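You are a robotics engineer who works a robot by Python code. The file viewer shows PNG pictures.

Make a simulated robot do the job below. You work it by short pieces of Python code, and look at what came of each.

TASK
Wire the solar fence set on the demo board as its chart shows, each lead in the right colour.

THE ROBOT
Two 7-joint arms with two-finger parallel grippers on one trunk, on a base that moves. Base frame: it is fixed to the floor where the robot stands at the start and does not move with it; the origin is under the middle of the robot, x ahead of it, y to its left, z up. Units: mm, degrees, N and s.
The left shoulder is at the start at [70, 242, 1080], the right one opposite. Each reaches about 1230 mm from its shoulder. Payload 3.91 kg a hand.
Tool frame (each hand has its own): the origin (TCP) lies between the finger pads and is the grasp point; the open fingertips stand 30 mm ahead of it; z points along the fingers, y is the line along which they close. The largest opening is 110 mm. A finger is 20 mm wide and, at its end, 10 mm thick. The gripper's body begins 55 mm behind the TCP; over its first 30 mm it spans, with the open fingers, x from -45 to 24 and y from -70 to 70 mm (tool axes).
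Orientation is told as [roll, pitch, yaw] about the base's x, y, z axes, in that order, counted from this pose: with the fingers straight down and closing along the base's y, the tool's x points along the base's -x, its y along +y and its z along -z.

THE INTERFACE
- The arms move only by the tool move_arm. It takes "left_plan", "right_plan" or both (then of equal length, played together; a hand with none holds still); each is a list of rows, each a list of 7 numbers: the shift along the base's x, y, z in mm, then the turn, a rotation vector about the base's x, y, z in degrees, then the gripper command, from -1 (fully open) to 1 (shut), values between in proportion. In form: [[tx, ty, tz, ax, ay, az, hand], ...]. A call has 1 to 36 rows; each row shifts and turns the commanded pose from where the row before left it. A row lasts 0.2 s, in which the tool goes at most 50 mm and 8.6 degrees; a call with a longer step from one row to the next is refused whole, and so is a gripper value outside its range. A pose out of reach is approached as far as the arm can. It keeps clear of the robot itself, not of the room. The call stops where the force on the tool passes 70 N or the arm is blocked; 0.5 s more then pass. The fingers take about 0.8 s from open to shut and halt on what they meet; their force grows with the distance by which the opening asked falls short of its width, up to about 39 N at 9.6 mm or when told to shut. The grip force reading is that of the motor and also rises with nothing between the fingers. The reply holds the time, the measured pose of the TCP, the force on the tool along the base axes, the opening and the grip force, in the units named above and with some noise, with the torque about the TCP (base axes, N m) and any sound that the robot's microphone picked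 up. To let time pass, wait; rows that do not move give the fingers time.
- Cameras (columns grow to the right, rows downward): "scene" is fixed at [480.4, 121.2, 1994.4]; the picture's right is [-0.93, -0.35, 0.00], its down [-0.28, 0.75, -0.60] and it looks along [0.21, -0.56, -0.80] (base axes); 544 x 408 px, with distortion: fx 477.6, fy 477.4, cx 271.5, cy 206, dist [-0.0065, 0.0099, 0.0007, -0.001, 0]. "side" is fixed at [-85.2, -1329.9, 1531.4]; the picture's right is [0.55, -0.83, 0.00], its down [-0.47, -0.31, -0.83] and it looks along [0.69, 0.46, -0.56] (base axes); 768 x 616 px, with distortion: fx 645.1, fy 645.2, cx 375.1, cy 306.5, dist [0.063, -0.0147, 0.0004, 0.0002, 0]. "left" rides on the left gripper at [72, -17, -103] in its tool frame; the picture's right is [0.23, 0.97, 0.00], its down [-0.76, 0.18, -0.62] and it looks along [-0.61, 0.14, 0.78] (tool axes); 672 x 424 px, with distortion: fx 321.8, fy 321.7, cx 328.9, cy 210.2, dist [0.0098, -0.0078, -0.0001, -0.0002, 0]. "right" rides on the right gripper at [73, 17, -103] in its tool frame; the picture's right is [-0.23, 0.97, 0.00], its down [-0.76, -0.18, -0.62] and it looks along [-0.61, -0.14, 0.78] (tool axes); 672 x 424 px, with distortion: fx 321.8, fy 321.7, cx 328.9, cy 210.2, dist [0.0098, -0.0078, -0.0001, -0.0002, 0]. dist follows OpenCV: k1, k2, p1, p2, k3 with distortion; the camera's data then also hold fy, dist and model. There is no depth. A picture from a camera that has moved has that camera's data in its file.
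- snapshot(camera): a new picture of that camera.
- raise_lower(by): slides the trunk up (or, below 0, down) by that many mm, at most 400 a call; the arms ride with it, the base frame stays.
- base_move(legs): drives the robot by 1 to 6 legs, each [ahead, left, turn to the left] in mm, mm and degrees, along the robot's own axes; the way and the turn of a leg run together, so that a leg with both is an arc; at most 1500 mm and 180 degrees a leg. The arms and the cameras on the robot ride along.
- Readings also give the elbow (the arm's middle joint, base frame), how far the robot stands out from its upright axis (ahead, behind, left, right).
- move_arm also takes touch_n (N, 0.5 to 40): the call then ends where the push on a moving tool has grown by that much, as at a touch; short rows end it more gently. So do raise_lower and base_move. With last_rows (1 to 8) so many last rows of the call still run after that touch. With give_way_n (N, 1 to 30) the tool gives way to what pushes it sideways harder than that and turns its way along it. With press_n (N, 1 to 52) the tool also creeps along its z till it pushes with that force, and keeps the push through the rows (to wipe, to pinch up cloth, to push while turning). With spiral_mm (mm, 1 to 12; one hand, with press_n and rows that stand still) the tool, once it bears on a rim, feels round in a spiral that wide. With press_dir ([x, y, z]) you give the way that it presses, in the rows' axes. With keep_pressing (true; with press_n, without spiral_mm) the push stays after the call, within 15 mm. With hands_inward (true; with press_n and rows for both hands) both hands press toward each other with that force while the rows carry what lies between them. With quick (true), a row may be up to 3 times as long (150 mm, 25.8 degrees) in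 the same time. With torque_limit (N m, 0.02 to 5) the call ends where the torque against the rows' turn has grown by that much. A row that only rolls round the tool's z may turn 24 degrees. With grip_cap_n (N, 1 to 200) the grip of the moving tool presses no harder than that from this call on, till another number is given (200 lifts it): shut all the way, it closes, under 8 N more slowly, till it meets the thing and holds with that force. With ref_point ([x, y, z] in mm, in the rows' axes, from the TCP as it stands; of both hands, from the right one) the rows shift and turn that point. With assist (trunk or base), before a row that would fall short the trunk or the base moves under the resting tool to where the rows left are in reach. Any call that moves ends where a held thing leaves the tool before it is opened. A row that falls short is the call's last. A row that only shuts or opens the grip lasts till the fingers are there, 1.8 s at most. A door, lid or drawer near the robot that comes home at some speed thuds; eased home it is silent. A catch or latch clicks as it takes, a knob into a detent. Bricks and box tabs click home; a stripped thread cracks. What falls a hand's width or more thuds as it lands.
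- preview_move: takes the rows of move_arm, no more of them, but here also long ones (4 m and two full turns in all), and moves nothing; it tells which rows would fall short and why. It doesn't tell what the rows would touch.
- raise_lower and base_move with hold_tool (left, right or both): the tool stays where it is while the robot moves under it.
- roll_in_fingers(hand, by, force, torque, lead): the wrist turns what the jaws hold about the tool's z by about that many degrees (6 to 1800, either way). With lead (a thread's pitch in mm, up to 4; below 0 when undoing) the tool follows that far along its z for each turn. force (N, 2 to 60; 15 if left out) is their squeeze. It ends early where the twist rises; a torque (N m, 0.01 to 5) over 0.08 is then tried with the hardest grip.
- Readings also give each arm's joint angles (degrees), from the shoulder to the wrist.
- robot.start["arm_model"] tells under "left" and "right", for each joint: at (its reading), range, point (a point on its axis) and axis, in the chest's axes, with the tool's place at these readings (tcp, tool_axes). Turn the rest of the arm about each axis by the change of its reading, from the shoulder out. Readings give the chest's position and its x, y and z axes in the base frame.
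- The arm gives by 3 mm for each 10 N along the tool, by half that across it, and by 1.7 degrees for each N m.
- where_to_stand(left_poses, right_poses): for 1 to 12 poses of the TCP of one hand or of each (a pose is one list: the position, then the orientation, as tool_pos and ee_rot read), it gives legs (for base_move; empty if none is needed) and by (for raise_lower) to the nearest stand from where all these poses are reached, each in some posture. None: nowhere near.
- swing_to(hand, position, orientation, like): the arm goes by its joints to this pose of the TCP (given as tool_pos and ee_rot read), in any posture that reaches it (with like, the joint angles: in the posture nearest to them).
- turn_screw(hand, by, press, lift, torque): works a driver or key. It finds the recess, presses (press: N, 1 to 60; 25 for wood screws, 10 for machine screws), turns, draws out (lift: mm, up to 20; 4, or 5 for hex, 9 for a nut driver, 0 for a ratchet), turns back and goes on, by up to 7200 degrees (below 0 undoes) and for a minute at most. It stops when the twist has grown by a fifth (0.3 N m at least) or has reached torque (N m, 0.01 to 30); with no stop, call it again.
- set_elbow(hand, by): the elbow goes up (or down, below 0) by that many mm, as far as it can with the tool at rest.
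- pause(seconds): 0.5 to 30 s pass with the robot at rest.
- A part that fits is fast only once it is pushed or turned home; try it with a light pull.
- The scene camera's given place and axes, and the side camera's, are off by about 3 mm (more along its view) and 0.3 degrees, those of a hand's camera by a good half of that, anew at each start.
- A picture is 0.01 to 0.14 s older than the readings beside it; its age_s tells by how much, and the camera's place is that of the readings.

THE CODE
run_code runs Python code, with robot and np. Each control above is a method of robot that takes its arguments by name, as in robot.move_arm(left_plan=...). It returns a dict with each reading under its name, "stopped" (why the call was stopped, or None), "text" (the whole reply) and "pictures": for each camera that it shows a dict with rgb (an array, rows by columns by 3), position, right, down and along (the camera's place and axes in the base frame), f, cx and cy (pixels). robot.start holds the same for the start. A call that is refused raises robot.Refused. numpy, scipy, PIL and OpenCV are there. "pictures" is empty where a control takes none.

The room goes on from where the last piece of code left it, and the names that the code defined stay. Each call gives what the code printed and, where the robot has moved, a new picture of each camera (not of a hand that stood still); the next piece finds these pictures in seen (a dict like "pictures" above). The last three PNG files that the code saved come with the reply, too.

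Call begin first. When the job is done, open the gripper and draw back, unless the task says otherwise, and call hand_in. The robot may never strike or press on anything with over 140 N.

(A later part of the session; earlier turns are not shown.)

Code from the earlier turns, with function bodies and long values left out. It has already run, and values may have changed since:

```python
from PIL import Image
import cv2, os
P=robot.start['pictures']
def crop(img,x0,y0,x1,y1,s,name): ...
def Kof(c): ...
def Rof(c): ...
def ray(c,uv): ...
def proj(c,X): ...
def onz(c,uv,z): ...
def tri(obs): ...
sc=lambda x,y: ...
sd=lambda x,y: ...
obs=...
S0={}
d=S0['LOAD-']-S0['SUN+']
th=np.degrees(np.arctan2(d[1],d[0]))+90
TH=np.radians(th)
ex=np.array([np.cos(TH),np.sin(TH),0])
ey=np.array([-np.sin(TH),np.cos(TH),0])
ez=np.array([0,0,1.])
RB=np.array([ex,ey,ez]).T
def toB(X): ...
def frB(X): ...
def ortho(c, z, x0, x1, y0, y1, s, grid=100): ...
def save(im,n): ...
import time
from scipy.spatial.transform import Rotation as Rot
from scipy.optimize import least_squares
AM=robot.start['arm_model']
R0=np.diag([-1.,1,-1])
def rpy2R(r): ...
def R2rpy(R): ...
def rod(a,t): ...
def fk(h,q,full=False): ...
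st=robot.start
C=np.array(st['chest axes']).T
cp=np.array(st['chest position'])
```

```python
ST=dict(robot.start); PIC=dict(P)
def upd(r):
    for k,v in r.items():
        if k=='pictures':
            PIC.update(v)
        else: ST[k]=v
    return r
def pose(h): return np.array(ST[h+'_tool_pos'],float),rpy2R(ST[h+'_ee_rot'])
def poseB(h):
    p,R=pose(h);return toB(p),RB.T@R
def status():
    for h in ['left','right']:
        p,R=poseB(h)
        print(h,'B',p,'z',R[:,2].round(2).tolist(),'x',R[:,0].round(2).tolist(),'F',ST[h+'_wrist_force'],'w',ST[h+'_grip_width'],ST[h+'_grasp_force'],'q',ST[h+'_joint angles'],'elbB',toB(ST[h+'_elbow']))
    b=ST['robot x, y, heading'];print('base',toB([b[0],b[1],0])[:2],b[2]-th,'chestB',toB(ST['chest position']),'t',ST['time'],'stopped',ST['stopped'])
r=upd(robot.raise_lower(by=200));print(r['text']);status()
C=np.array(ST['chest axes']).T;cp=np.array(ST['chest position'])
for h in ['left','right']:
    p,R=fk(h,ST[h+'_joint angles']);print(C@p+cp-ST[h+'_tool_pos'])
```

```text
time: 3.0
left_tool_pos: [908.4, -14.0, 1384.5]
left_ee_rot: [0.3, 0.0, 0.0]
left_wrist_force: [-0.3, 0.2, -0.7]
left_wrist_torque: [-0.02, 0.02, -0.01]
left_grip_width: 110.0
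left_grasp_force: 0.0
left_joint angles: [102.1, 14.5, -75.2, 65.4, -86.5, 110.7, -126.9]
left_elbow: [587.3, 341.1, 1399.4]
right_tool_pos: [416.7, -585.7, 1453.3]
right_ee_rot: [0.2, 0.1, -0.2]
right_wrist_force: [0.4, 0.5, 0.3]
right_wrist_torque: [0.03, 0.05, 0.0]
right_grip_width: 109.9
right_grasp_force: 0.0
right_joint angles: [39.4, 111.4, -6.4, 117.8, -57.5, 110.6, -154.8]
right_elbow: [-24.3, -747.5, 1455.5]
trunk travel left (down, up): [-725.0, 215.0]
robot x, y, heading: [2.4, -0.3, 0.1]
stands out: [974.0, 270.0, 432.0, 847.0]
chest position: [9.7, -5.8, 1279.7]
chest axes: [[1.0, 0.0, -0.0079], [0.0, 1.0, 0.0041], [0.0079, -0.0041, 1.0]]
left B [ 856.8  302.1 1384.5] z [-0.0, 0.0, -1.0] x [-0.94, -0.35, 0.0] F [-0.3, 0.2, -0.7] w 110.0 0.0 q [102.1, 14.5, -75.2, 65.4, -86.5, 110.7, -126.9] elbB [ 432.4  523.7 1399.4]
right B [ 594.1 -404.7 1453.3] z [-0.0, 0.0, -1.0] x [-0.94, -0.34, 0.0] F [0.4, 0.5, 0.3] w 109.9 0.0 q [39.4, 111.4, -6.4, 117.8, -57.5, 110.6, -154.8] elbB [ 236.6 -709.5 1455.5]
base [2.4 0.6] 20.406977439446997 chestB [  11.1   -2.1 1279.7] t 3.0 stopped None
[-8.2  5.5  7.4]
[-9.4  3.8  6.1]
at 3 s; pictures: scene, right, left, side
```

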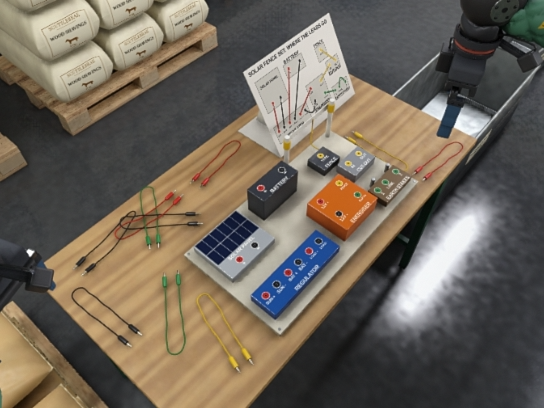

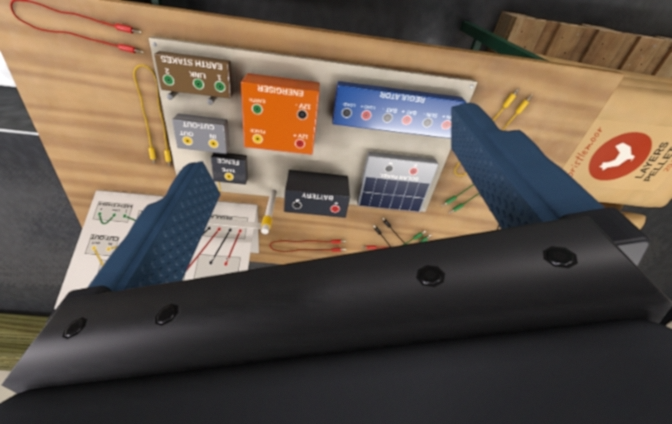

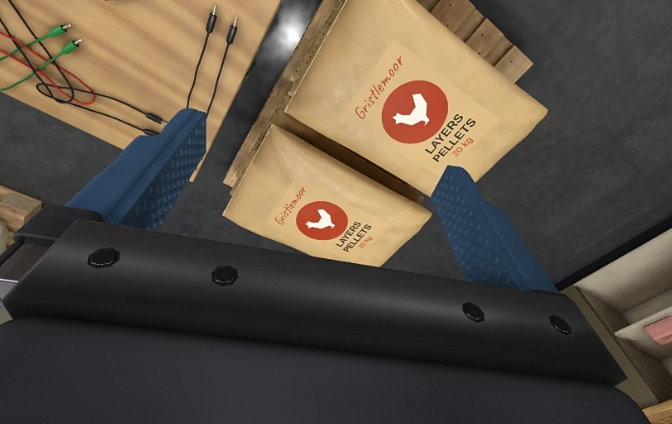

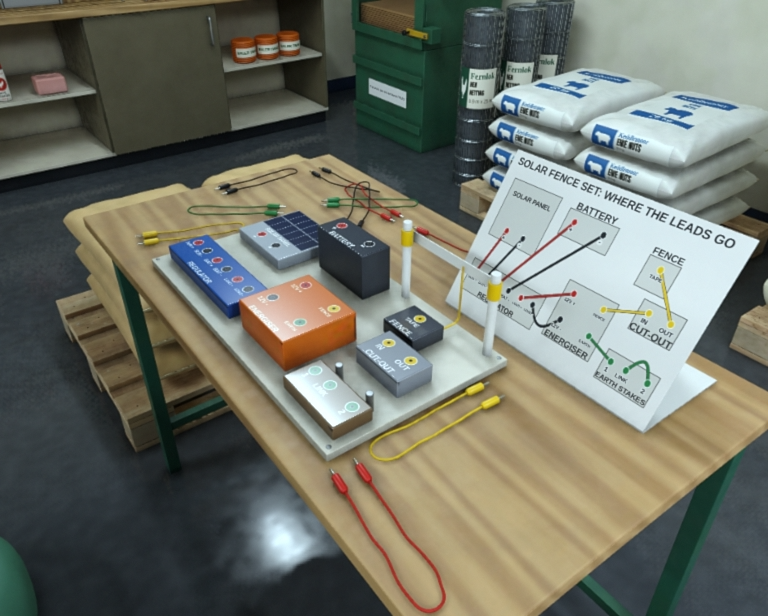

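```python
def ori(az,tilt,roll=0):
    a,t=np.radians([az,tilt]);u=np.array([np.cos(a),np.sin(a),0])
    z=np.sin(t)*u-np.cos(t)*ez;x=np.cos(t)*u+np.sin(t)*ez
    return np.array([x,np.cross(z,x),z]).T@Rot.from_euler('z',roll,degrees=True).as_matrix()
LIM={h:np.array(AM[h]['range']) for h in AM}
def chestB(stand=None):
    if stand is None:
        return toB(ST['chest position'])+toB([8,-5,-7]),RB.T@np.array(ST['chest axes']).T
    x,y,z,hd=stand
    return np.array([x+8,y,z-7.]),Rot.from_euler('z',hd,degrees=True).as_matrix()
def ik(h,p,R,q0,stand=None,it=60):
    c,C=chestB(stand);pt=C.T@(np.array(p)-c);Rt=C.T@R
    q=np.array(q0,float);lo,hi=LIM[h][:,0]+2,LIM[h][:,1]-2
    for i in range(it):
        pp,RR,pts,ax=fk(h,q,True)
        e=np.r_[(pt-pp)/300,Rot.from_matrix(Rt@RR.T).as_rotvec()]
        if np.linalg.norm(e)<2e-3: return q,pts@C.T+c
        J=np.vstack([np.cross(ax,pp-pts).T/300,ax.T])
        for k in range(3):
            dq=J.T@np.linalg.solve(J@J.T+1e-3*np.eye(6),e)
            blk=((q<=lo)&(dq<0))|((q>=hi)&(dq>0))
            if not blk.any():break
            J[:,blk]=0
        dq*=min(1,0.5/np.abs(dq).max())
        q=np.clip(q+np.degrees(dq),lo,hi)
    return None,None
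rng=np.random.default_rng(0)
def iks(h,p,R,stand=None,n=40):
    out=[]
    for i in range(n):
        q0=rng.uniform([-20,10,-90,30,-150,-100,-160],[110,110,90,120,150,100,160])
        q,pts=ik(h,p,R,q0,stand)
        if q is None: continue
        m=np.min(np.minimum(q-LIM[h][:,0],LIM[h][:,1]-q))
        out.append((m,q,pts[3]))
    out.sort(key=lambda a:-a[0]);return out
stand=(200,-300,1330,0)
t0=time.time()
for h,p,R in [('right',[870,-680,940],ori(0,45)),('right',[870,-680,940],ori(40,45)),('left',[950,-600,940],ori(0,45)),('left',[950,-600,940],ori(-40,45)),('left',[750,40,880],ori(0,-45)),('right',[750,10,880],ori(0,-45)),('right',[940,-790,880],ori(180,-45)),('left',[940,-760,880],ori(180,-45))]:
    s=iks(h,p,R,stand);print(h,p,len(s))
    for m,q,e in s[:5]:print('   ',round(m),q.round(),e.round())
print(time.time()-t0)
```

```text
right [870, -680, 940] 25
    19 [  36.   71.  -61.  125.   23.  -56. -112.] [  404. -1041.  1174.]
    19 [  14.   64.  -34.  125.   24.  -61. -125.] [  364. -1015.  1084.]
    19 [  24.   69.  -47.  125.   24.  -58. -118.] [  386. -1033.  1135.]
    10 [  -1.   31.   -1.  125.   21.  -76. -162.] [ 304. -815.  861.]
    8 [   5.   55.  -20.  125. -156.   66.   44.] [ 335. -973. 1009.]
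code6:25: RuntimeWarning: divide by zero encountered in scalar divide
  dq*=min(1,0.5/np.abs(dq).max())
right [870, -680, 940] 35
    26 [  -0.   37.    3.  118. -121.   72.  -23.] [ 310. -869.  898.]
    26 [  -0.   45.   -2.  118. -118.   65.  -19.] [ 309. -919.  942.]
    26 [   0.   37.    3.  118. -121.   73.  -23.] [ 310. -867.  896.]
    26 [  17.   71.  -36.  118. -112.   38.   -3.] [  356. -1043.  1148.]
    26 [  21.   73.  -42.  118. -112.   36.   -2.] [  364. -1048.  1167.]
left [950, -600, 940] 24
    22 [ 65.  -1. -91.  86.  21. -87. -91.] [ 762. -103. 1102.]
    22 [ 63.  -1. -88.  86.  19. -88. -93.] [ 755. -103. 1087.]
    22 [ 61.  -1. -86.  86.  16. -89. -95.] [ 746. -104. 1069.]
    21 [ 60.  -2. -84.  86.  15. -89. -96.] [ 740. -105. 1058.]
    19 [  50.   -4.  -73.   86.    4.  -91. -107.] [ 690. -123.  988.]
left [950, -600, 940] 18
    30 [  57.    7.  -79.   92.   27.  -63. -134.] [ 729.  -29. 1036.]
    28 [  51.    5.  -72.   92.   24.  -66. -141.] [699. -42. 993.]
    22 [  43.    2.  -63.   92.   19.  -69. -150.] [655. -71. 942.]
    15 [  38.   -1.  -56.   92.   15.  -71. -157.] [621. -97. 912.]
    11 [  57.    7.  -79.   92. -153.   63.   46.] [ 728.  -29. 1035.]
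left [750, 40, 880] 15
    22 [  80.   56. -113.  105.  -70.   93.   46.] [ 597.  374. 1252.]
    22 [  80.   56. -112.  105.  -70.   93.   46.] [ 595.  374. 1250.]
    16 [ 69.  57. -98. 105. -74.  99.  48.] [ 571.  381. 1205.]
    13 [ 63.  58. -90. 105. -76. 102.  49.] [ 557.  383. 1177.]
    10 [  59.   57.  -84.  105.  102. -105. -130.] [ 548.  382. 1159.]
right [750, 10, 880] 19
    19 [ 63.  -4. -90.  73. -72.  94.  77.] [ 751. -467. 1086.]
    19 [ 65.  -4. -92.  73. -70.  92.  77.] [ 757. -467. 1097.]
    19 [ 61.  -4. -88.  73. -74.  96.  78.] [ 744. -467. 1072.]
    19 [ 66.  -4. -94.  73. -68.  91.  76.] [ 762. -466. 1109.]
    19 [  66.   -4.  -94.   73.  112.  -91. -104.] [ 761. -466. 1107.]
right [940, -790, 880] 35
    36 [  4.  22.  12. 108.  25. -71.  -4.] [ 343. -745.  830.]
    36 [  7.  56. -19. 108.  32. -52.  34.] [ 343. -981. 1021.]
    36 [  3.  23.  10. 108.  26. -70.  -2.] [ 339. -759.  835.]
    36 [  7.  57. -21. 108.  32. -51.  35.] [ 346. -987. 1031.]
    36 [  9.  59. -24. 108.  32. -50.  38.] [ 350. -996. 1046.]
left [940, -760, 880] 25
    3 [ 59. -20. -89.  60.  14. -80.  87.] [ 696. -275. 1072.]
    3 [  62.  -20.  -94.   60. -161.   80.  -90.] [ 707. -275. 1093.]
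    3 [ 63. -20. -95.  60.  20. -79.  91.] [ 710. -276. 1099.]
    3 [  64.  -20.  -97.   60. -157.   79.  -88.] [ 715. -277. 1110.]
    3 [  65.  -20.  -97.   60. -157.   79.  -88.] [ 716. -277. 1113.]
9.657617568969727
at 3 s; pictures: none, as the robot has not moved
```

```python
def swing(h,p,R,like=None):
    kw={} if like is None else {'like':[float(x) for x in like]}
    r=upd(robot.swing_to(hand=h,position=[float(x) for x in frB(p)],orientation=[float(x) for x in R2rpy(RB@R)],**kw))
    if r['stopped']: print('STOP',r['stopped'])
    return r
for h,p,q0 in [('right',toB([620,-300,1250]),[20,50,-30,115,-130,70,20]),('left',toB([620,280,1250]),[20,50,-30,115,-130,70,20])]:
    R=ori(-th,25)
    q,pts=ik(h,p,R,q0);print(q,pts[3])
    r=swing(h,p,R,q)
status()
```

```text
[  61.    55.4  -34.5  132.8 -106.7  113.    59.7] [ 591.1 -508.7 1142.6]
[  61.8   55.   -35.7  133.2 -106.8  113.    60.8] [ 129.3  759.8 1146. ]
left B [ 482.7  477.  1250.8] z [0.4, 0.15, -0.91] x [0.85, 0.31, 0.42] F [-0.2, 0.0, -0.1] w 110.0 0.0 q [85.7, 64.5, -65.0, 133.2, -100.5, 96.7, 65.1] elbB [  67.9  788.7 1278.5]
right B [ 688.   -65.2 1248.3] z [0.39, 0.15, -0.91] x [0.85, 0.31, 0.42] F [-0.4, -0.1, 0.1] w 109.9 0.1 q [82.2, 66.2, -61.4, 132.7, -100.8, 97.1, 62.6] elbB [ 550.6 -569.  1265.3]
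base [2.4 0.6] 20.406977439446997 chestB [   8.8    3.6 1279.3] t 14.8 stopped None
at 15 s; pictures: scene, right, left, side
```

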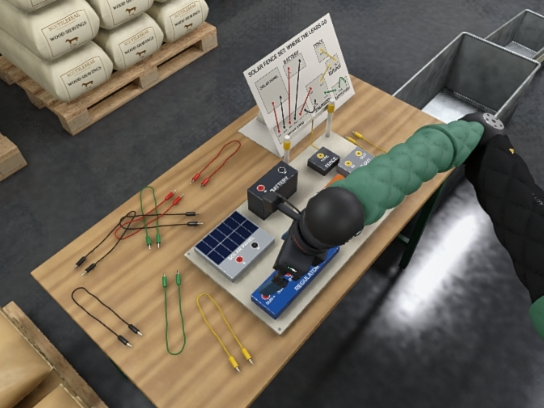

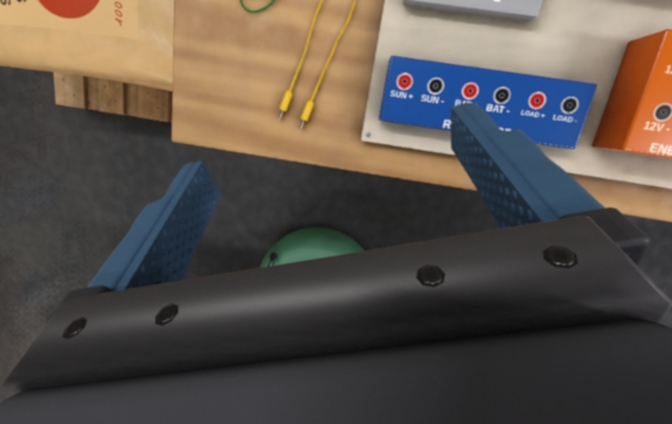

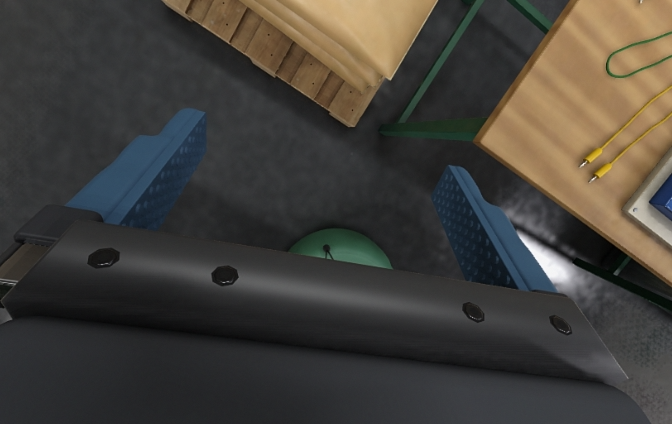

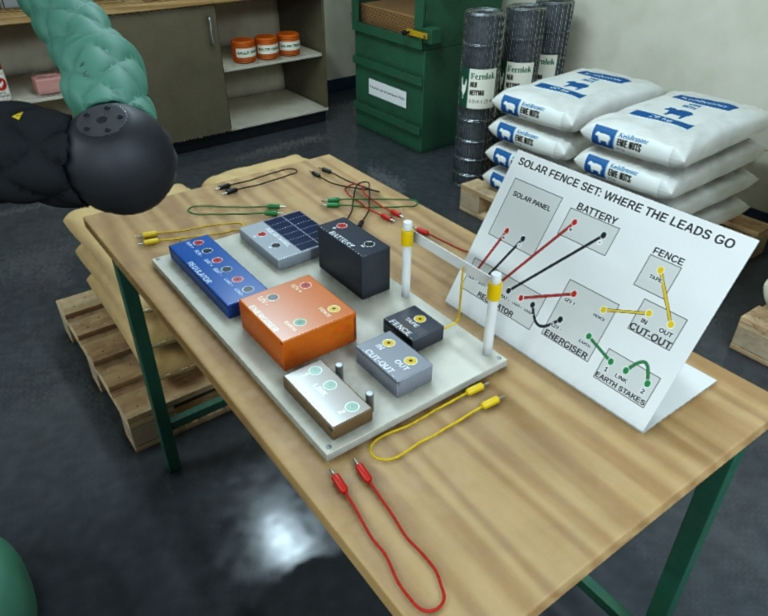

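```python
def base_to(x,y,hd=0,**kw):
    b=ST['robot x, y, heading'];cur=toB([b[0],b[1],0]);h0=b[2]-th
    legs=[]
    if abs(hd-h0)>1.0: legs.append([0,0,float(hd-h0)]);h1=hd
    else: h1=h0
    d=Rot.from_euler('z',-h1,degrees=True).apply([x-cur[0],y-cur[1],0])
    if np.linalg.norm(d)>5: legs.append([float(d[0]),float(d[1]),0])
    if not legs: return
    r=upd(robot.base_move(legs=legs,**kw))
    if r['stopped']: print('STOP',r['stopped'])
    return r
r=base_to(130,-250);status();print(ST['stands out'])
```

```text
left B [ 746.2   28.2 1250.1] z [0.42, -0.01, -0.91] x [0.91, -0.01, 0.42] F [0.4, 0.4, 0.3] w 110.0 0.1 q [85.7, 64.5, -65.0, 133.1, -100.6, 96.7, 65.1] elbB [ 465.9  468.8 1273.3]
right B [ 742.4 -552.4 1247.4] z [0.42, -0.0, -0.91] x [0.91, -0.01, 0.42] F [-0.1, -1.0, -0.2] w 109.9 0.0 q [82.2, 66.2, -61.4, 132.7, -100.8, 97.1, 62.6] elbB [ 435.2 -972.7 1264.3]
base [ 124.8 -243.3] -0.49302256055300475 chestB [ 132.3 -246.7 1279.8] t 18.4 stopped None
[666.0, 270.0, 802.0, 814.0]
at 18 s; pictures: scene, right, left, side
```

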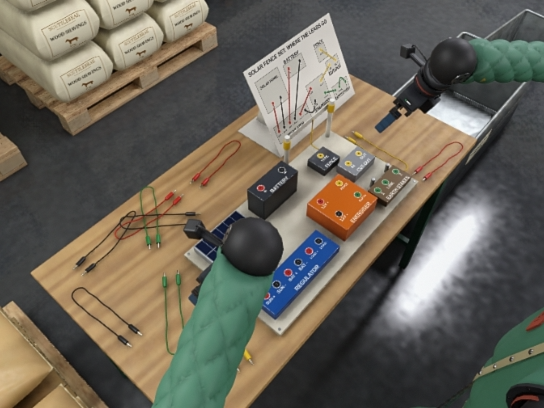

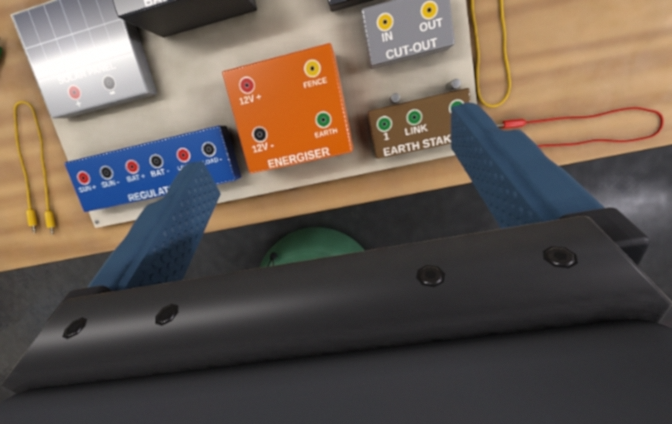

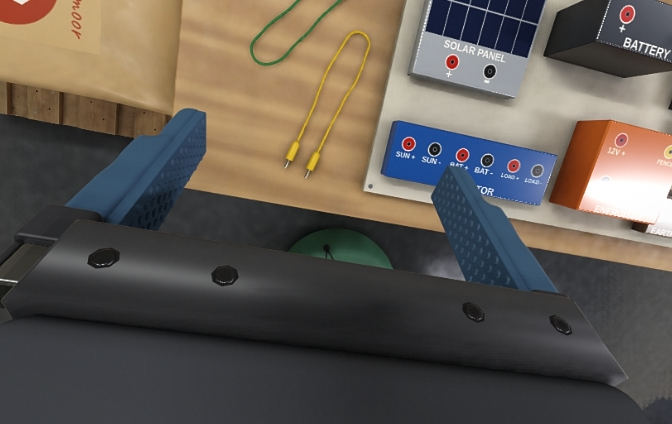

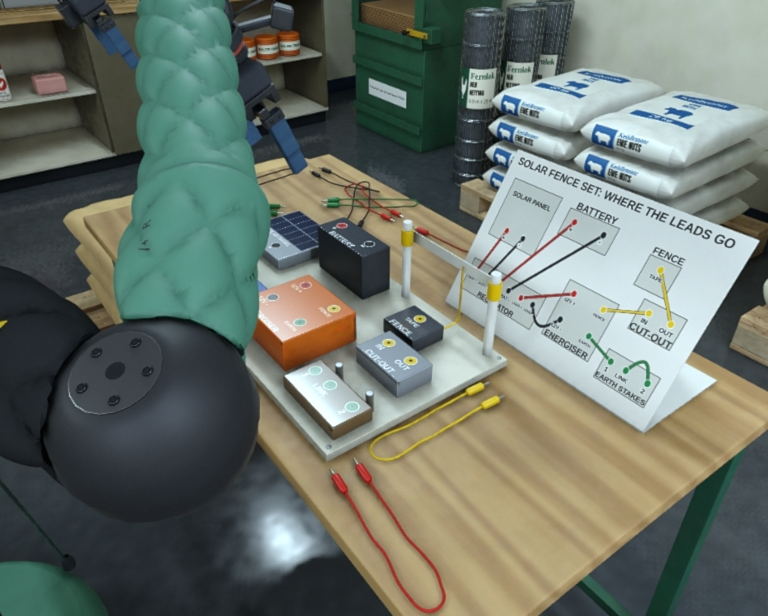

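```python
GR={'left':-1.,'right':-1.}
def w2g(w): return float(np.clip(1-2*w/110,-1,1))
def mkrows(h,wps,step=40,rstep=7,start=None):
    p,R=start if start is not None else poseB(h);rows=[]
    for (p1,R1) in wps:
        p1=p if p1 is None else np.array(p1,float);R1=R if R1 is None else R1
        dp=frB(p1-p);rv=frB(Rot.from_matrix(R1@R.T).as_rotvec(degrees=True))
        n=max(1,int(np.ceil(max(np.linalg.norm(dp)/step,np.linalg.norm(rv)/rstep))))
        rows+=[[*(dp/n),*(rv/n),GR[h]] for _ in range(n)];p,R=p1,R1
    return [[float(x) for x in r] for r in rows]
def run(h,rows,**kw):
    r=None
    for i in range(0,len(rows),36):
        r=upd(robot.move_arm(**{h+'_plan':rows[i:i+36]},**kw))
        if r['stopped']: print('STOP',h,r['stopped']);break
    return r
def prev(h,rows):
    r=robot.preview_move(**{h+'_plan':rows[:36]});return r['text']
def go(h,p=None,R=None,step=40,rstep=7,**kw):
    r=run(h,mkrows(h,[(p,R)],step,rstep),**kw)
    pp,RR=poseB(h)
    if p is not None and not kw and np.linalg.norm(pp-p)>4: print('off',h,pp-p)
    if R is not None and not kw and Rot.from_matrix(RR@R.T).magnitude()>0.04: print('rot off',h,np.degrees(Rot.from_matrix(RR@R.T).magnitude()))
    return r
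def grip(h,w,n=1,**kw):
    GR[h]=w2g(w);return run(h,[[0,0,0,0,0,0,GR[h]]]*n,**kw)
def snap(c):
    r=upd(robot.snapshot(camera=c));pc=dict(r['pictures'][c]);pc['name']=c
    if c in GR and c+'_tool_pos' in r: pc['tp'],pc['tR']=pose(c)
    return pc
print(prev('right',mkrows('right',[([880,-600,1100],ori(0,30))])))
r=robot.snapshot(camera='right');print(r.keys(),r['text'])
go('right',[880,-600,1100],ori(0,30));status()
```

```text
every row is in reach
dict_keys(['stopped', 'text', 'taken', 'pictures']) taken
left B [ 744.9   28.3 1249.6] z [0.42, -0.0, -0.91] x [0.91, -0.01, 0.42] F [-1.1, -0.2, 0.1] w 110.0 0.1 q [85.7, 64.5, -65.0, 133.2, -100.6, 96.7, 65.1] elbB [ 462.5  468.2 1276.2]
right B [ 877.4 -598.4 1101.6] z [0.5, -0.0, -0.87] x [0.87, 0.0, 0.5] F [-0.6, -0.4, -1.1] w 109.9 0.0 q [70.7, 64.8, -68.0, 119.2, -119.1, 79.0, 52.8] elbB [ 435.4 -965.5 1206.1]
base [ 124.7 -242.9] -0.49302256055300475 chestB [ 133.1 -245.7 1279.8] t 20.6 stopped None
at 21 s; pictures: scene, right, side
```

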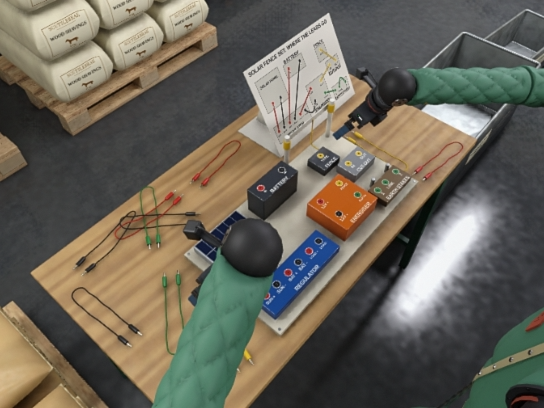

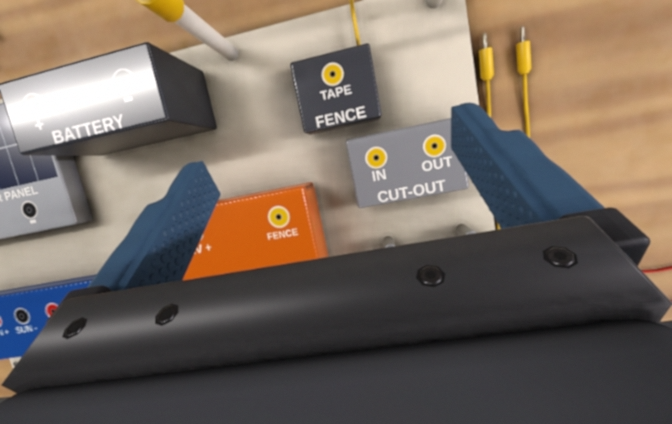

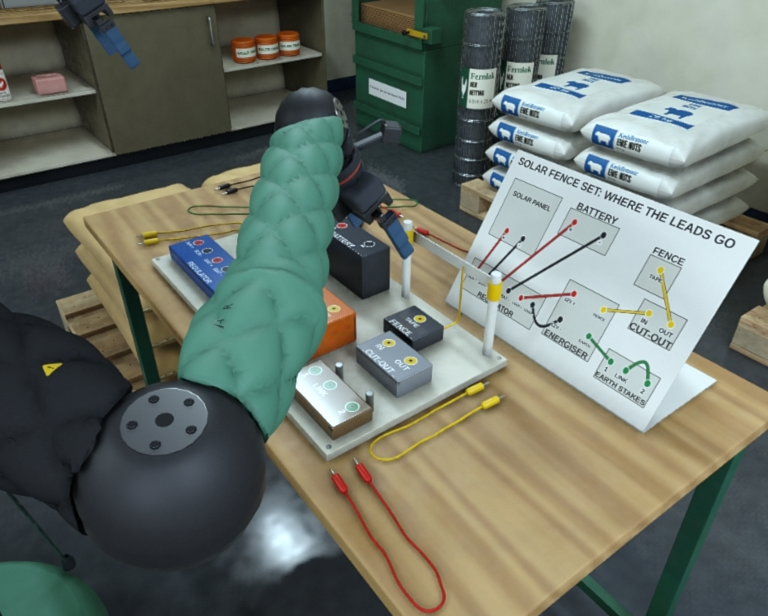

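```python
def wait(s=0.5): return upd(robot.pause(seconds=s))
VIEWS=[]
def view(h,p,R):
    rows=mkrows(h,[(p,R)])
    t=prev(h,rows)
    if 'every row' not in t: print(h,p,t);return
    run(h,rows);wait(0.8);c=snap(h);c['tp'],c['tR']=pose(h);VIEWS.append(c)
for p,az,t in [([880,-600,1100],0,30),([780,-600,1020],0,40),([760,-640,1000],30,20),([820,-620,1010],60,45),([740,-520,1040],-25,35),([800,-450,1060],0,45),([880,-400,1090],20,35),([760,-400,1040],45,10),([780,-250,1020],30,40),([850,-220,1040],60,35),([740,-250,1050],0,20)]:
    view('right',p,ori(az,t))
go('right',[720,-650,1200],ori(20,25))
for p,az,t in [([780,-180,1050],0,30),([860,-170,1010],-30,45),([760,-220,1000],-60,35),([740,-280,1030],20,20),([880,-350,1090],-20,40),([780,-400,1050],-45,15)]:
    view('left',p,ori(az,t))
status()
def sheet(ims,n,cols=3):
    h,w=ims[0].shape[:2];rows=(len(ims)+cols-1)//cols;S=np.zeros((rows*h,cols*w,3),'u1')
    for i,im in enumerate(ims):S[i//cols*h:(i//cols+1)*h,i%cols*w:(i%cols+1)*w]=im
    save(S,n)
sheet([v['rgb'][:300] for v in VIEWS],'a.png')
```

```text
left B [ 782.3 -398.1 1048.9] z [0.18, -0.18, -0.97] x [0.68, -0.68, 0.26] F [0.1, 0.0, -0.7] w 110.0 0.1 q [85.9, 20.0, -89.8, 111.3, -105.5, 79.9, 47.7] elbB [ 712.   141.7 1238.1]
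right B [ 718.4 -650.6 1200.4] z [0.4, 0.15, -0.9] x [0.85, 0.31, 0.43] F [0.7, 0.4, 0.2] w 109.9 0.1 q [78.6, 82.7, -64.1, 132.3, -93.9, 79.6, 29.3] elbB [  287.  -1022.6  1272.8]
base [ 124.7 -242.9] -0.49302256055300475 chestB [ 132.9 -250.8 1276. ] t 69.2 stopped None
at 69 s; pictures: scene, right, left, side
```

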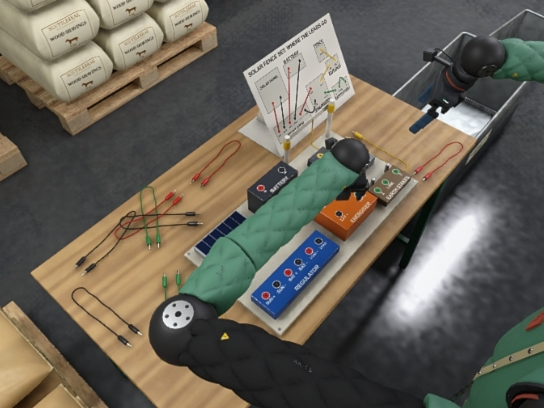

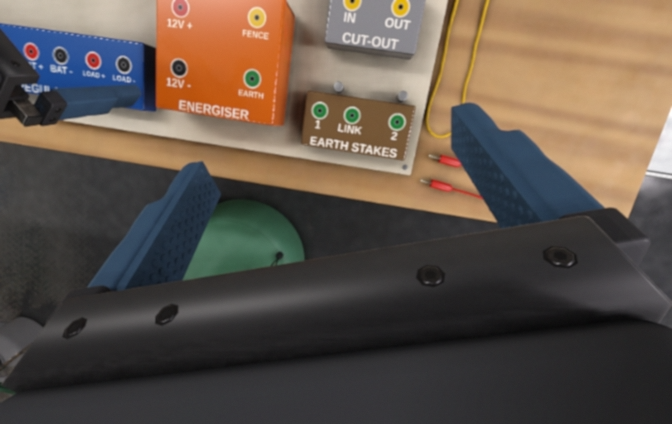

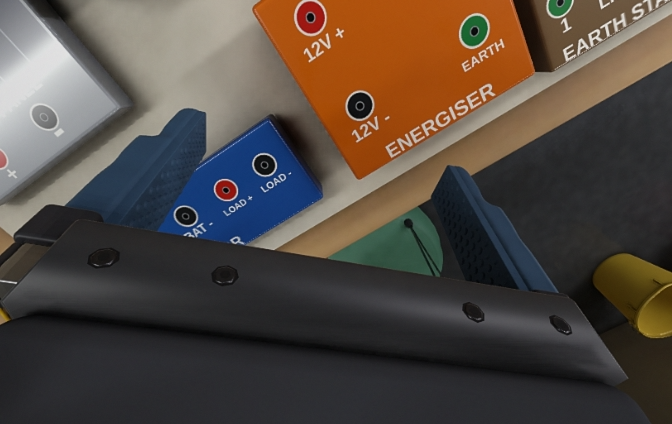

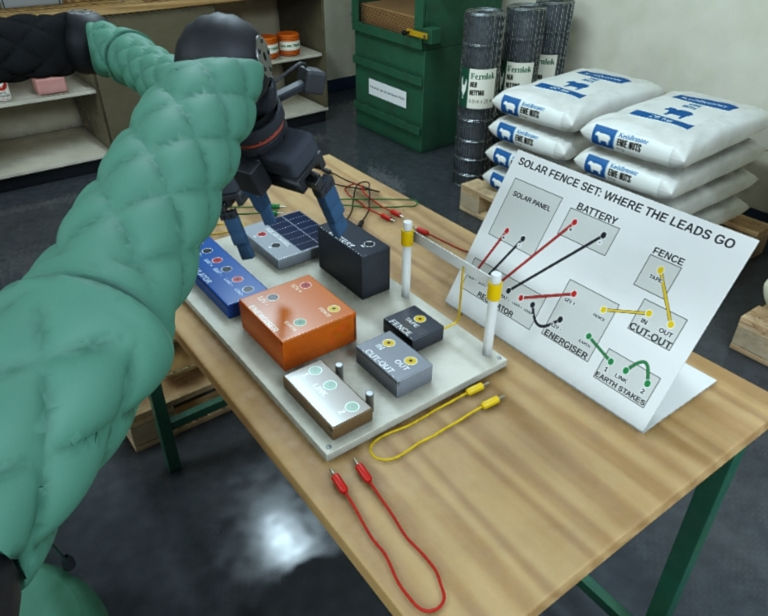

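```python
SN=['SUN+','SUN-','BAT+','BAT-','LOAD+','LOAD-','P+','P-','B+','B-','12+','12-','EF','EE','IN','OUT','TAPE','S1','LINK','S2']
SK={k:toB(S0[k]) for k in SN}
def patch(c,X,r=20,s=5): return ortho(c,X[2],X[0]-r,X[0]+r,X[1]-r,X[1]+r,s,0)
ims=[]
for v in VIEWS:
    for k in SN:
        uv=proj(v,frB(SK[k]))[0]
        if 15<uv[0]<657 and 12<uv[1]<250 and (frB(SK[k])-v['position'])@v['along']>0:
            im=patch(v,SK[k],20,2.5);cv2.putText(im,k,(0,10),0,.35,(0,255,255));ims.append(im)
print(len(ims));sheet(ims,'b.png',15)
sheet([v['rgb'][:300] for v in VIEWS],'a.png')
```

```text
129
Traceback (most recent call last):
  File "code11", line 11, in <module>
    print(len(ims));sheet(ims,'b.png',15)
                    ~~~~~^^^^^^^^^^^^^^^^
  File "code10", line 17, in sheet
    for i,im in enumerate(ims):S[i//cols*h:(i//cols+1)*h,i%cols*w:(i%cols+1)*w]=im
                               ~^^^^^^^^^^^^^^^^^^^^^^^^^^^^^^^^^^^^^^^^^^^^^^^
ValueError: could not broadcast input array from shape (100,99,3) into shape (100,100,3)
at 69 s; pictures: none, as the robot has not moved
```

```python
def sheet(ims,n,cols=3):
    h=max(i.shape[0] for i in ims);w=max(i.shape[1] for i in ims);rows=(len(ims)+cols-1)//cols;S=np.zeros((rows*h,cols*w,3),'u1')
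    for i,im in enumerate(ims):S[i//cols*h:i//cols*h+im.shape[0],i%cols*w:i%cols*w+im.shape[1]]=im
    save(S,n)
sheet(ims,'b.png',15)
sheet([v['rgb'][:300] for v in VIEWS],'a.png')
```

```text
at 69 s; pictures: b.png
```

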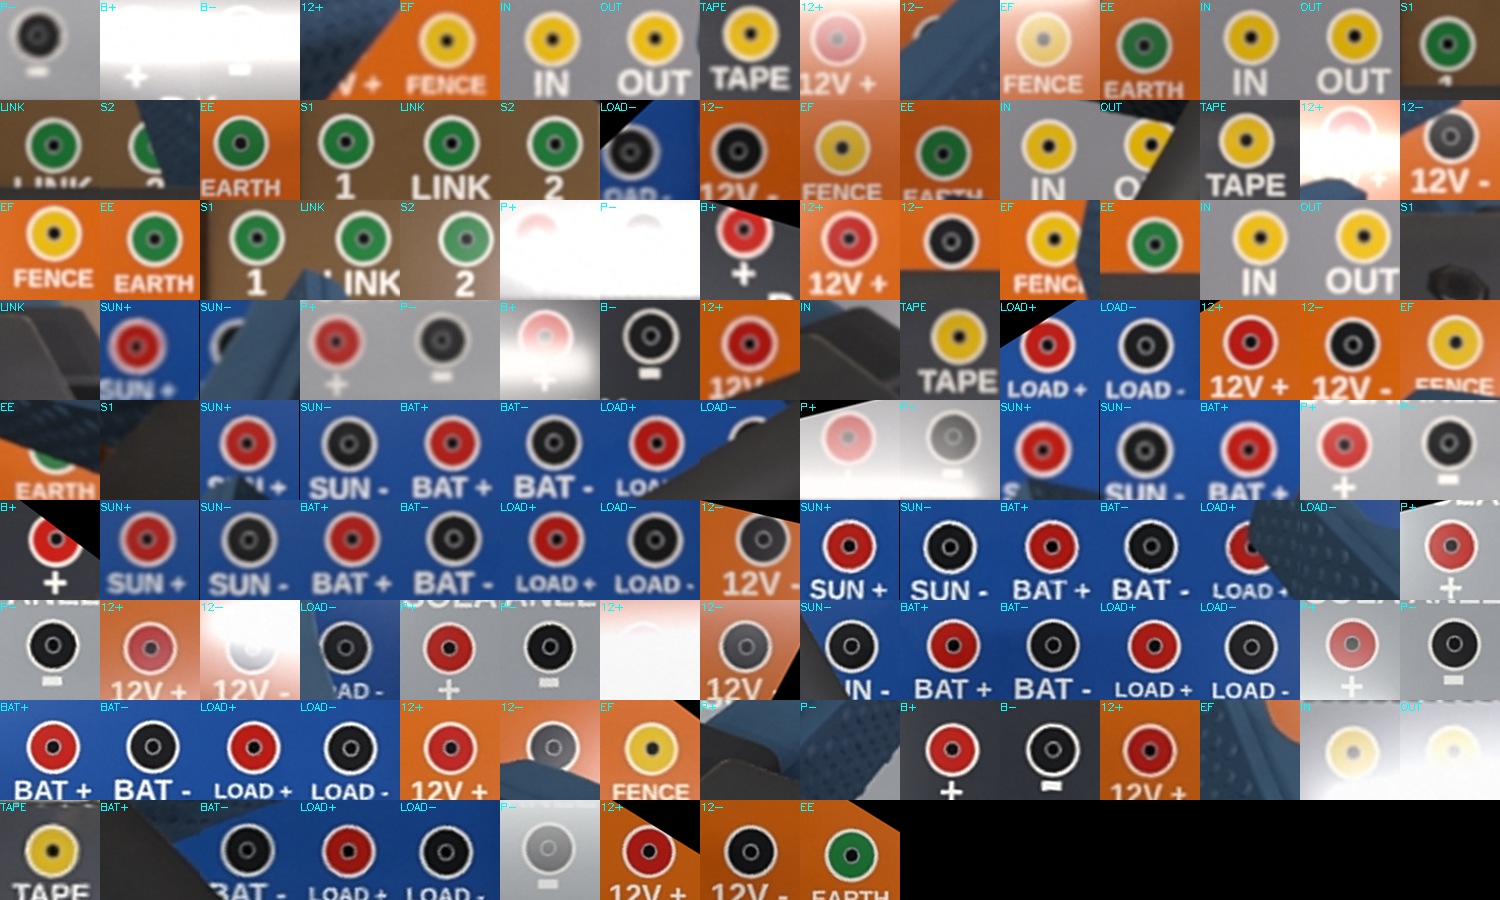

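```python
from scipy.ndimage import map_coordinates, gaussian_filter
from scipy.optimize import minimize
def ringfit(c,X,srch=9):
    s=4;r=24
    im=patch(c,X,r,s).astype(float)
    g=im.min(2)
    yy,xx=np.mgrid[-52:53,-52:53]/s;rr=np.hypot(xx,yy)
    T=np.exp(-((rr-10.3)/1.0)**2).astype('f4');M=((rr>6)&(rr<12.5)).astype('f4')
    T=(T-(T*M).sum()/M.sum())*M
    res=cv2.matchTemplate(g.astype('f4'),T.astype('f4'),cv2.TM_CCORR)
    i,j=np.unravel_index(res.argmax(),res.shape);c0=np.array([i+52,j+52.])
    an=np.linspace(0,2*np.pi,36,endpoint=False);rad=np.arange(6.5,11,0.1)
    for it in range(2):
        pr=map_coordinates(gaussian_filter(g,1),[c0[0]+s*np.outer(np.cos(an),rad),c0[1]+s*np.outer(np.sin(an),rad)],order=1)
        d=np.gradient(pr,axis=1);d=np.maximum(d-0.5*d.max(1,keepdims=True),0)+1e-9
        re=(d*rad).sum(1)/d.sum(1)
        A=np.c_[np.ones(36),np.cos(an),np.sin(an)];co=np.linalg.lstsq(A,re,rcond=None)[0]
        c0=c0+co[1:]*s
    rms=np.std(re-A@co);con=(pr.max(1)-pr[:,0]).min()
    return np.array([X[0]+r-c0[0]/s,X[1]+r-c0[1]/s,X[2]]),rms,con,co[0]
OB=[]
for i,v in enumerate(VIEWS):
    for k in SN:
        uv=proj(v,frB(SK[k]))[0]
        if 15<uv[0]<657 and 12<uv[1]<250 and (frB(SK[k])-v['position'])@v['along']>0:
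            X,rms,con,rad=ringfit(v,SK[k])
            if rms<0.22 and con>30: OB.append((i,k,proj(v,frB(X))[0]))
print(len(OB),{k:sum(o[1]==k for o in OB) for k in SN})
CAL={'left':np.zeros(6),'right':np.zeros(6)}
def corr(c,x=None):
    if x is None: x=CAL.get(c.get('name'),np.zeros(6))
    R=Rof(c);d=dict(c);d['position']=c['position']+R.T@x[:3]
    R2=Rot.from_rotvec(x[3:],degrees=True).as_matrix()@R
    d['right'],d['down'],d['along']=R2;d['name']='done';return d
def resid(x):
    cal={'left':x[:6],'right':x[6:12]};pv=x[72:].reshape(-1,6);S=x[12:72].reshape(-1,3)
    cs=[corr(v,cal[v['name']]+pv[i]) for i,v in enumerate(VIEWS)]
    r=[(proj(cs[i],frB(S[SN.index(k)]))[0]-uv)/0.15 for i,k,uv in OB]
    return np.r_[np.ravel(r),x[:3]/3,x[3:6]/.3,x[6:9]/3,x[9:12]/.3,(pv/[.25,.25,.25,.06,.06,.06]).ravel(),(S-np.array([toB(S0[k]) for k in SN])).ravel()/10]
x0=np.r_[np.zeros(12),np.array([SK[k] for k in SN]).ravel(),np.zeros(6*len(VIEWS))]
sol=least_squares(resid,x0,loss='soft_l1');x=sol.x
print(x[:12].round(2).tolist(),np.std(sol.fun[:2*len(OB)])*.15)
print(x[72:].reshape(-1,6).round(2).tolist())
for k,s in zip(SN,x[12:72].reshape(-1,3)):print(k,s,s-toB(S0[k]))
```

```text
98 {'SUN+': 5, 'SUN-': 5, 'BAT+': 6, 'BAT-': 6, 'LOAD+': 5, 'LOAD-': 6, 'P+': 6, 'P-': 8, 'B+': 1, 'B-': 2, '12+': 8, '12-': 7, 'EF': 7, 'EE': 6, 'IN': 5, 'OUT': 3, 'TAPE': 4, 'S1': 3, 'LINK': 3, 'S2': 2}
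[0.09, -0.06, -0.63, -0.16, -0.24, 0.14, 0.95, 0.7, 3.41, 0.17, -0.15, 0.05] 0.035396897878027335
[[0.01, 0.18, 0.1, 0.09, -0.01, 0.02], [0.22, -0.48, -0.01, -0.09, -0.08, 0.03], [-0.06, 0.06, 0.45, 0.02, 0.0, 0.03], [0.27, -0.23, -1.11, -0.11, -0.1, -0.05], [0.01, 0.35, -0.15, 0.06, -0.0, -0.01], [0.0, 0.15, -0.16, 0.02, -0.03, 0.03], [0.09, 0.03, 0.46, 0.03, 0.0, -0.04], [-0.03, -0.26, -0.07, -0.15, 0.03, -0.04], [-0.54, -0.01, -0.31, -0.03, 0.2, 0.03], [0.01, 0.08, 0.11, 0.03, 0.01, -0.04], [-0.17, -0.06, 0.22, 0.01, 0.06, 0.02], [0.13, 0.19, 0.41, 0.2, -0.02, 0.04], [0.18, -0.15, -0.21, -0.04, -0.14, -0.02], [-0.07, 0.18, 0.04, 0.04, 0.01, 0.03], [-0.03, 0.92, -0.2, 0.07, -0.0, -0.08], [-0.03, -0.22, 0.08, -0.11, 0.03, 0.0], [-0.16, -0.98, -0.02, -0.21, 0.04, 0.01]]
SUN+ [ 781.2 -124.1  895.1] [ 1.3 -1.3  0.6]
SUN- [ 781.3 -166.1  895.1] [ 1.1 -1.3  0.8]
BAT+ [ 781.3 -212.3  895.2] [ 1.5 -2.   1.3]
BAT- [ 781.3 -254.4  895.2] [ 1.8 -1.9  0.4]
LOAD+ [ 781.3 -300.3  895.4] [ 1.6 -2.1  1. ]
LOAD- [ 781.3 -342.4  895.5] [ 1.4 -0.9  1.3]
P+ [ 906.3 -159.3  890.4] [ 0.9 -1.5  1.6]
P- [ 906.3 -219.3  890.5] [ 1.8 -2.   0.7]
B+ [ 990.7 -339.4  958.8] [ 1.6 -1.5  0.7]
B- [ 990.  -429.3  960.6] [ 1.1 -1.3  2.8]
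12+ [ 849.1 -434.4  925.9] [ 1.6 -1.1  1.3]
12- [ 784.4 -434.4  925.9] [ 1.9 -2.1  1.4]
EF [ 849.2 -524.3  926. ] [ 1.5 -1.3  1.8]
EE [ 784.4 -524.3  926.2] [ 0.9 -1.7  2. ]
IN [ 886.1 -626.3  901.4] [ 1.3 -1.5  2.6]
OUT [ 886.2 -682.4  901.3] [ 1.9 -1.4  3. ]
TAPE [ 973.2 -599.4  896.7] [ 1.7 -1.2  2.9]
S1 [ 761.2 -604.3  890.9] [ 1.9 -1.   1.8]
LINK [ 761.2 -646.3  890.8] [ 1.5 -2.3  2.9]
S2 [ 761.2 -704.6  890.6] [ 1.4 -2.1  2.9]
at 69 s; pictures: none, as the robot has not moved
```

```python
CAL={'left':x[:6].copy(),'right':x[6:12].copy()}
SK={k:s.copy() for k,s in zip(SN,x[12:72].reshape(-1,3))}
L=[]
for i in range(8):
    wait(0.5);c=snap('left');X,*_=ringfit(corr(c),SK['12-']);L.append(np.r_[pose('left')[0],ST['left_ee_rot'],c['position'],X[:2],proj(corr(c),frB(X))[0]])
np.set_printoptions(precision=2);print(np.array(L));np.set_printoptions(precision=1)
go('left',[800,-100,1100],ori(0,30))
go('left',[725,28,930],ori(0,25));wait(.8)
status();c=snap('left');c['tp'],c['tR']=pose('left');cy1=c
save(ortho(corr(c),857,680,800,-40,90,7,20),'a.png')
```

```text
[[ 595.6  -644.9  1048.9     0.     14.8   114.8   628.5  -675.5  1168.7   782.59 -433.82  359.6   105.38]
 [ 595.6  -644.9  1048.9     0.     14.8   114.8   628.5  -675.5  1168.7   782.61 -433.83  359.62  105.36]
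 [ 595.6  -644.9  1048.9     0.     14.8   114.8   628.5  -675.5  1168.7   782.63 -433.82  359.57  105.34]
 [ 595.6  -644.9  1048.9     0.     14.8   114.8   628.5  -675.5  1168.7   782.62 -433.82  359.57  105.36]
 [ 595.6  -644.9  1048.9     0.     14.8   114.8   628.5  -675.5  1168.7   782.62 -433.82  359.58  105.35]
 [ 595.6  -644.9  1048.9     0.     14.8   114.8   628.5  -675.5  1168.7   782.61 -433.83  359.59  105.36]
 [ 595.6  -644.9  1048.9     0.     14.8   114.8   628.5  -675.5  1168.7   782.61 -433.82  359.58  105.36]
 [ 595.6  -644.9  1048.9     0.     14.8   114.8   628.5  -675.5  1168.7   782.61 -433.82  359.58  105.36]]
off left [-3.3  3.   0.8]
off left [ 3.7 -2.5  0.1]
left B [728.6  25.3 930.5] z [0.42, 0.0, -0.91] x [0.91, -0.0, 0.42] F [-0.5, 0.6, -0.6] w 110.0 0.1 q [75.8, 66.1, -97.5, 133.8, -133.9, 72.0, 76.5] elbB [ 441.4  476.7 1209.5]
right B [ 718.5 -650.2 1200.9] z [0.4, 0.15, -0.9] x [0.85, 0.31, 0.43] F [-0.9, -0.2, -0.1] w 109.9 0.0 q [79.9, 82.9, -65.6, 131.9, -93.6, 79.1, 28.8] elbB [  283.8 -1021.9  1271.8]
base [ 124.7 -242.9] -0.49302256055300475 chestB [ 130.2 -247.7 1274.6] t 77.8 stopped None
at 78 s; pictures: scene, left, side, a.png
```

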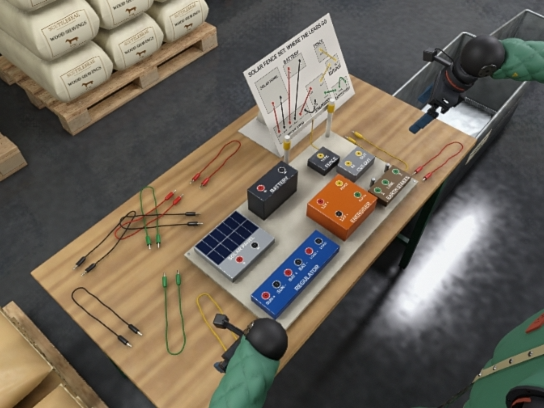

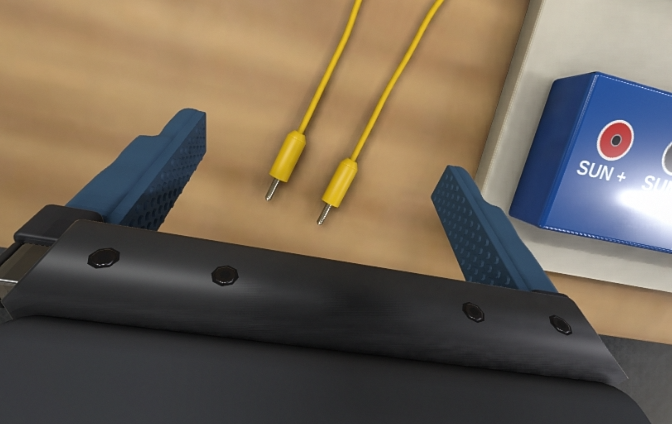

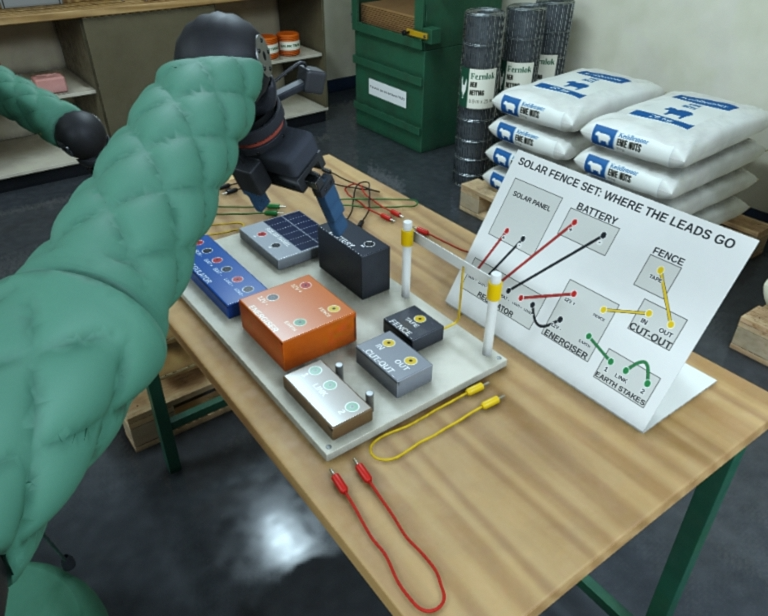

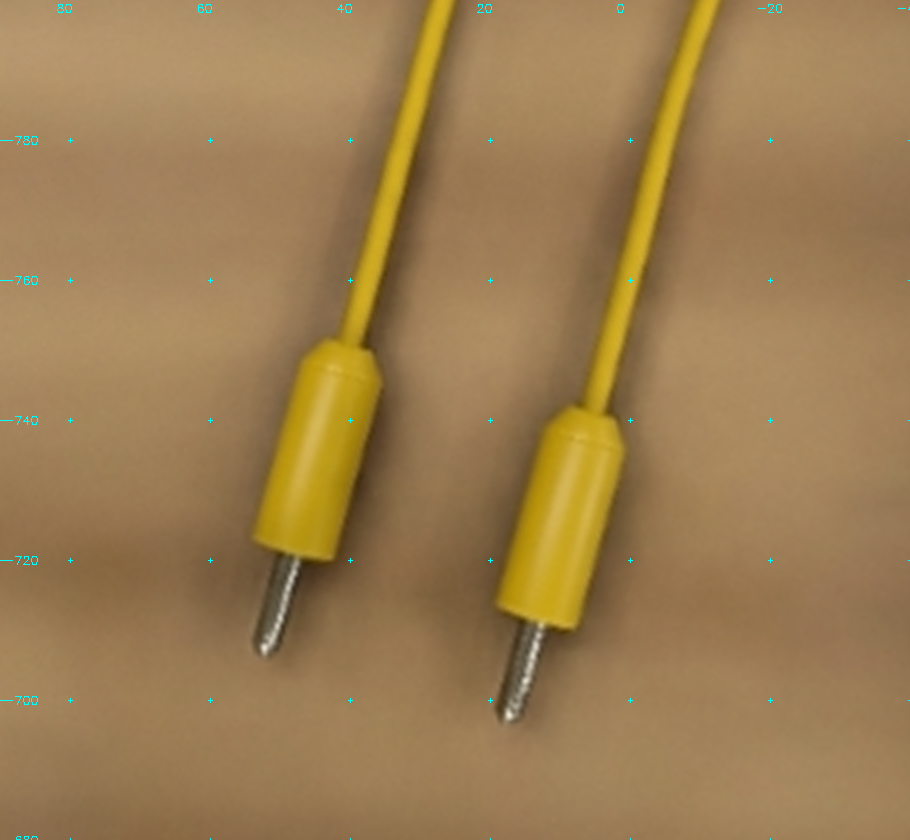

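```python
BETA=45
def an(beta=None):
    b=np.radians(BETA if beta is None else beta);return np.array([-np.sin(b),0,np.cos(b)]),np.array([np.cos(b),0,np.sin(b)])
def fine(h,p,R,tol=0.5,n=3):
    for i in range(n):
        pp,RR=poseB(h)
        if np.linalg.norm(pp-p)<tol and Rot.from_matrix(RR@R.T).magnitude()<0.006: break
        run(h,mkrows(h,[(p,R)])+[[0,0,0,0,0,0,GR[h]]]*2)
def gosafe(h,wps,**kw):
    rows=mkrows(h,wps,**kw);t=prev(h,rows)
    if 'every row' not in t: print(h,'PREVIEW:',t);return False
    r=run(h,rows);return not r['stopped']
ZT=851.
def pickpose(sh,heading,beta=None,da=32,clear=0.5):
    beta=BETA if beta is None else beta
    R=ori(heading+180,beta-90);a,n=an(beta)
    low=10*n[0]+30*n[2];ah=-10*a[0]*-1
    fa=-10*a[0]+30*a[2]   # leading corner along pin
    p=np.array([sh[0],sh[1],ZT+clear+low])-R@a*(fa+da-28.3)
    return p,R
grip('left',28)
pA,RA=pickpose([721.2,48.0],164)
print(pA)
ok=gosafe('left',[([740,40,1000],ori(-16,10)),(pA+[0,0,60],RA)]);wait();status()
```

```text
[751.9  39.2 879.8]
left B [751.5  38.9 937.4] z [-0.68, 0.19, -0.71] x [0.68, -0.19, -0.71] F [-0.5, 0.3, -0.1] w 27.7 0.0 q [85.1, 49.0, -105.3, 102.9, -69.4, 106.8, 40.1] elbB [ 577.   377.4 1237. ]
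right B [ 719.3 -651.6 1201.9] z [0.4, 0.15, -0.9] x [0.85, 0.31, 0.43] F [-0.6, -0.1, 0.2] w 109.9 0.1 q [79.8, 83.1, -65.8, 132.1, -93.8, 78.9, 28.9] elbB [  287.5 -1020.4  1276.9]
base [ 124.7 -242.9] -0.49302256055300475 chestB [ 132.3 -247.8 1277.5] t 82.1 stopped None
at 82 s; pictures: scene, left, side
```

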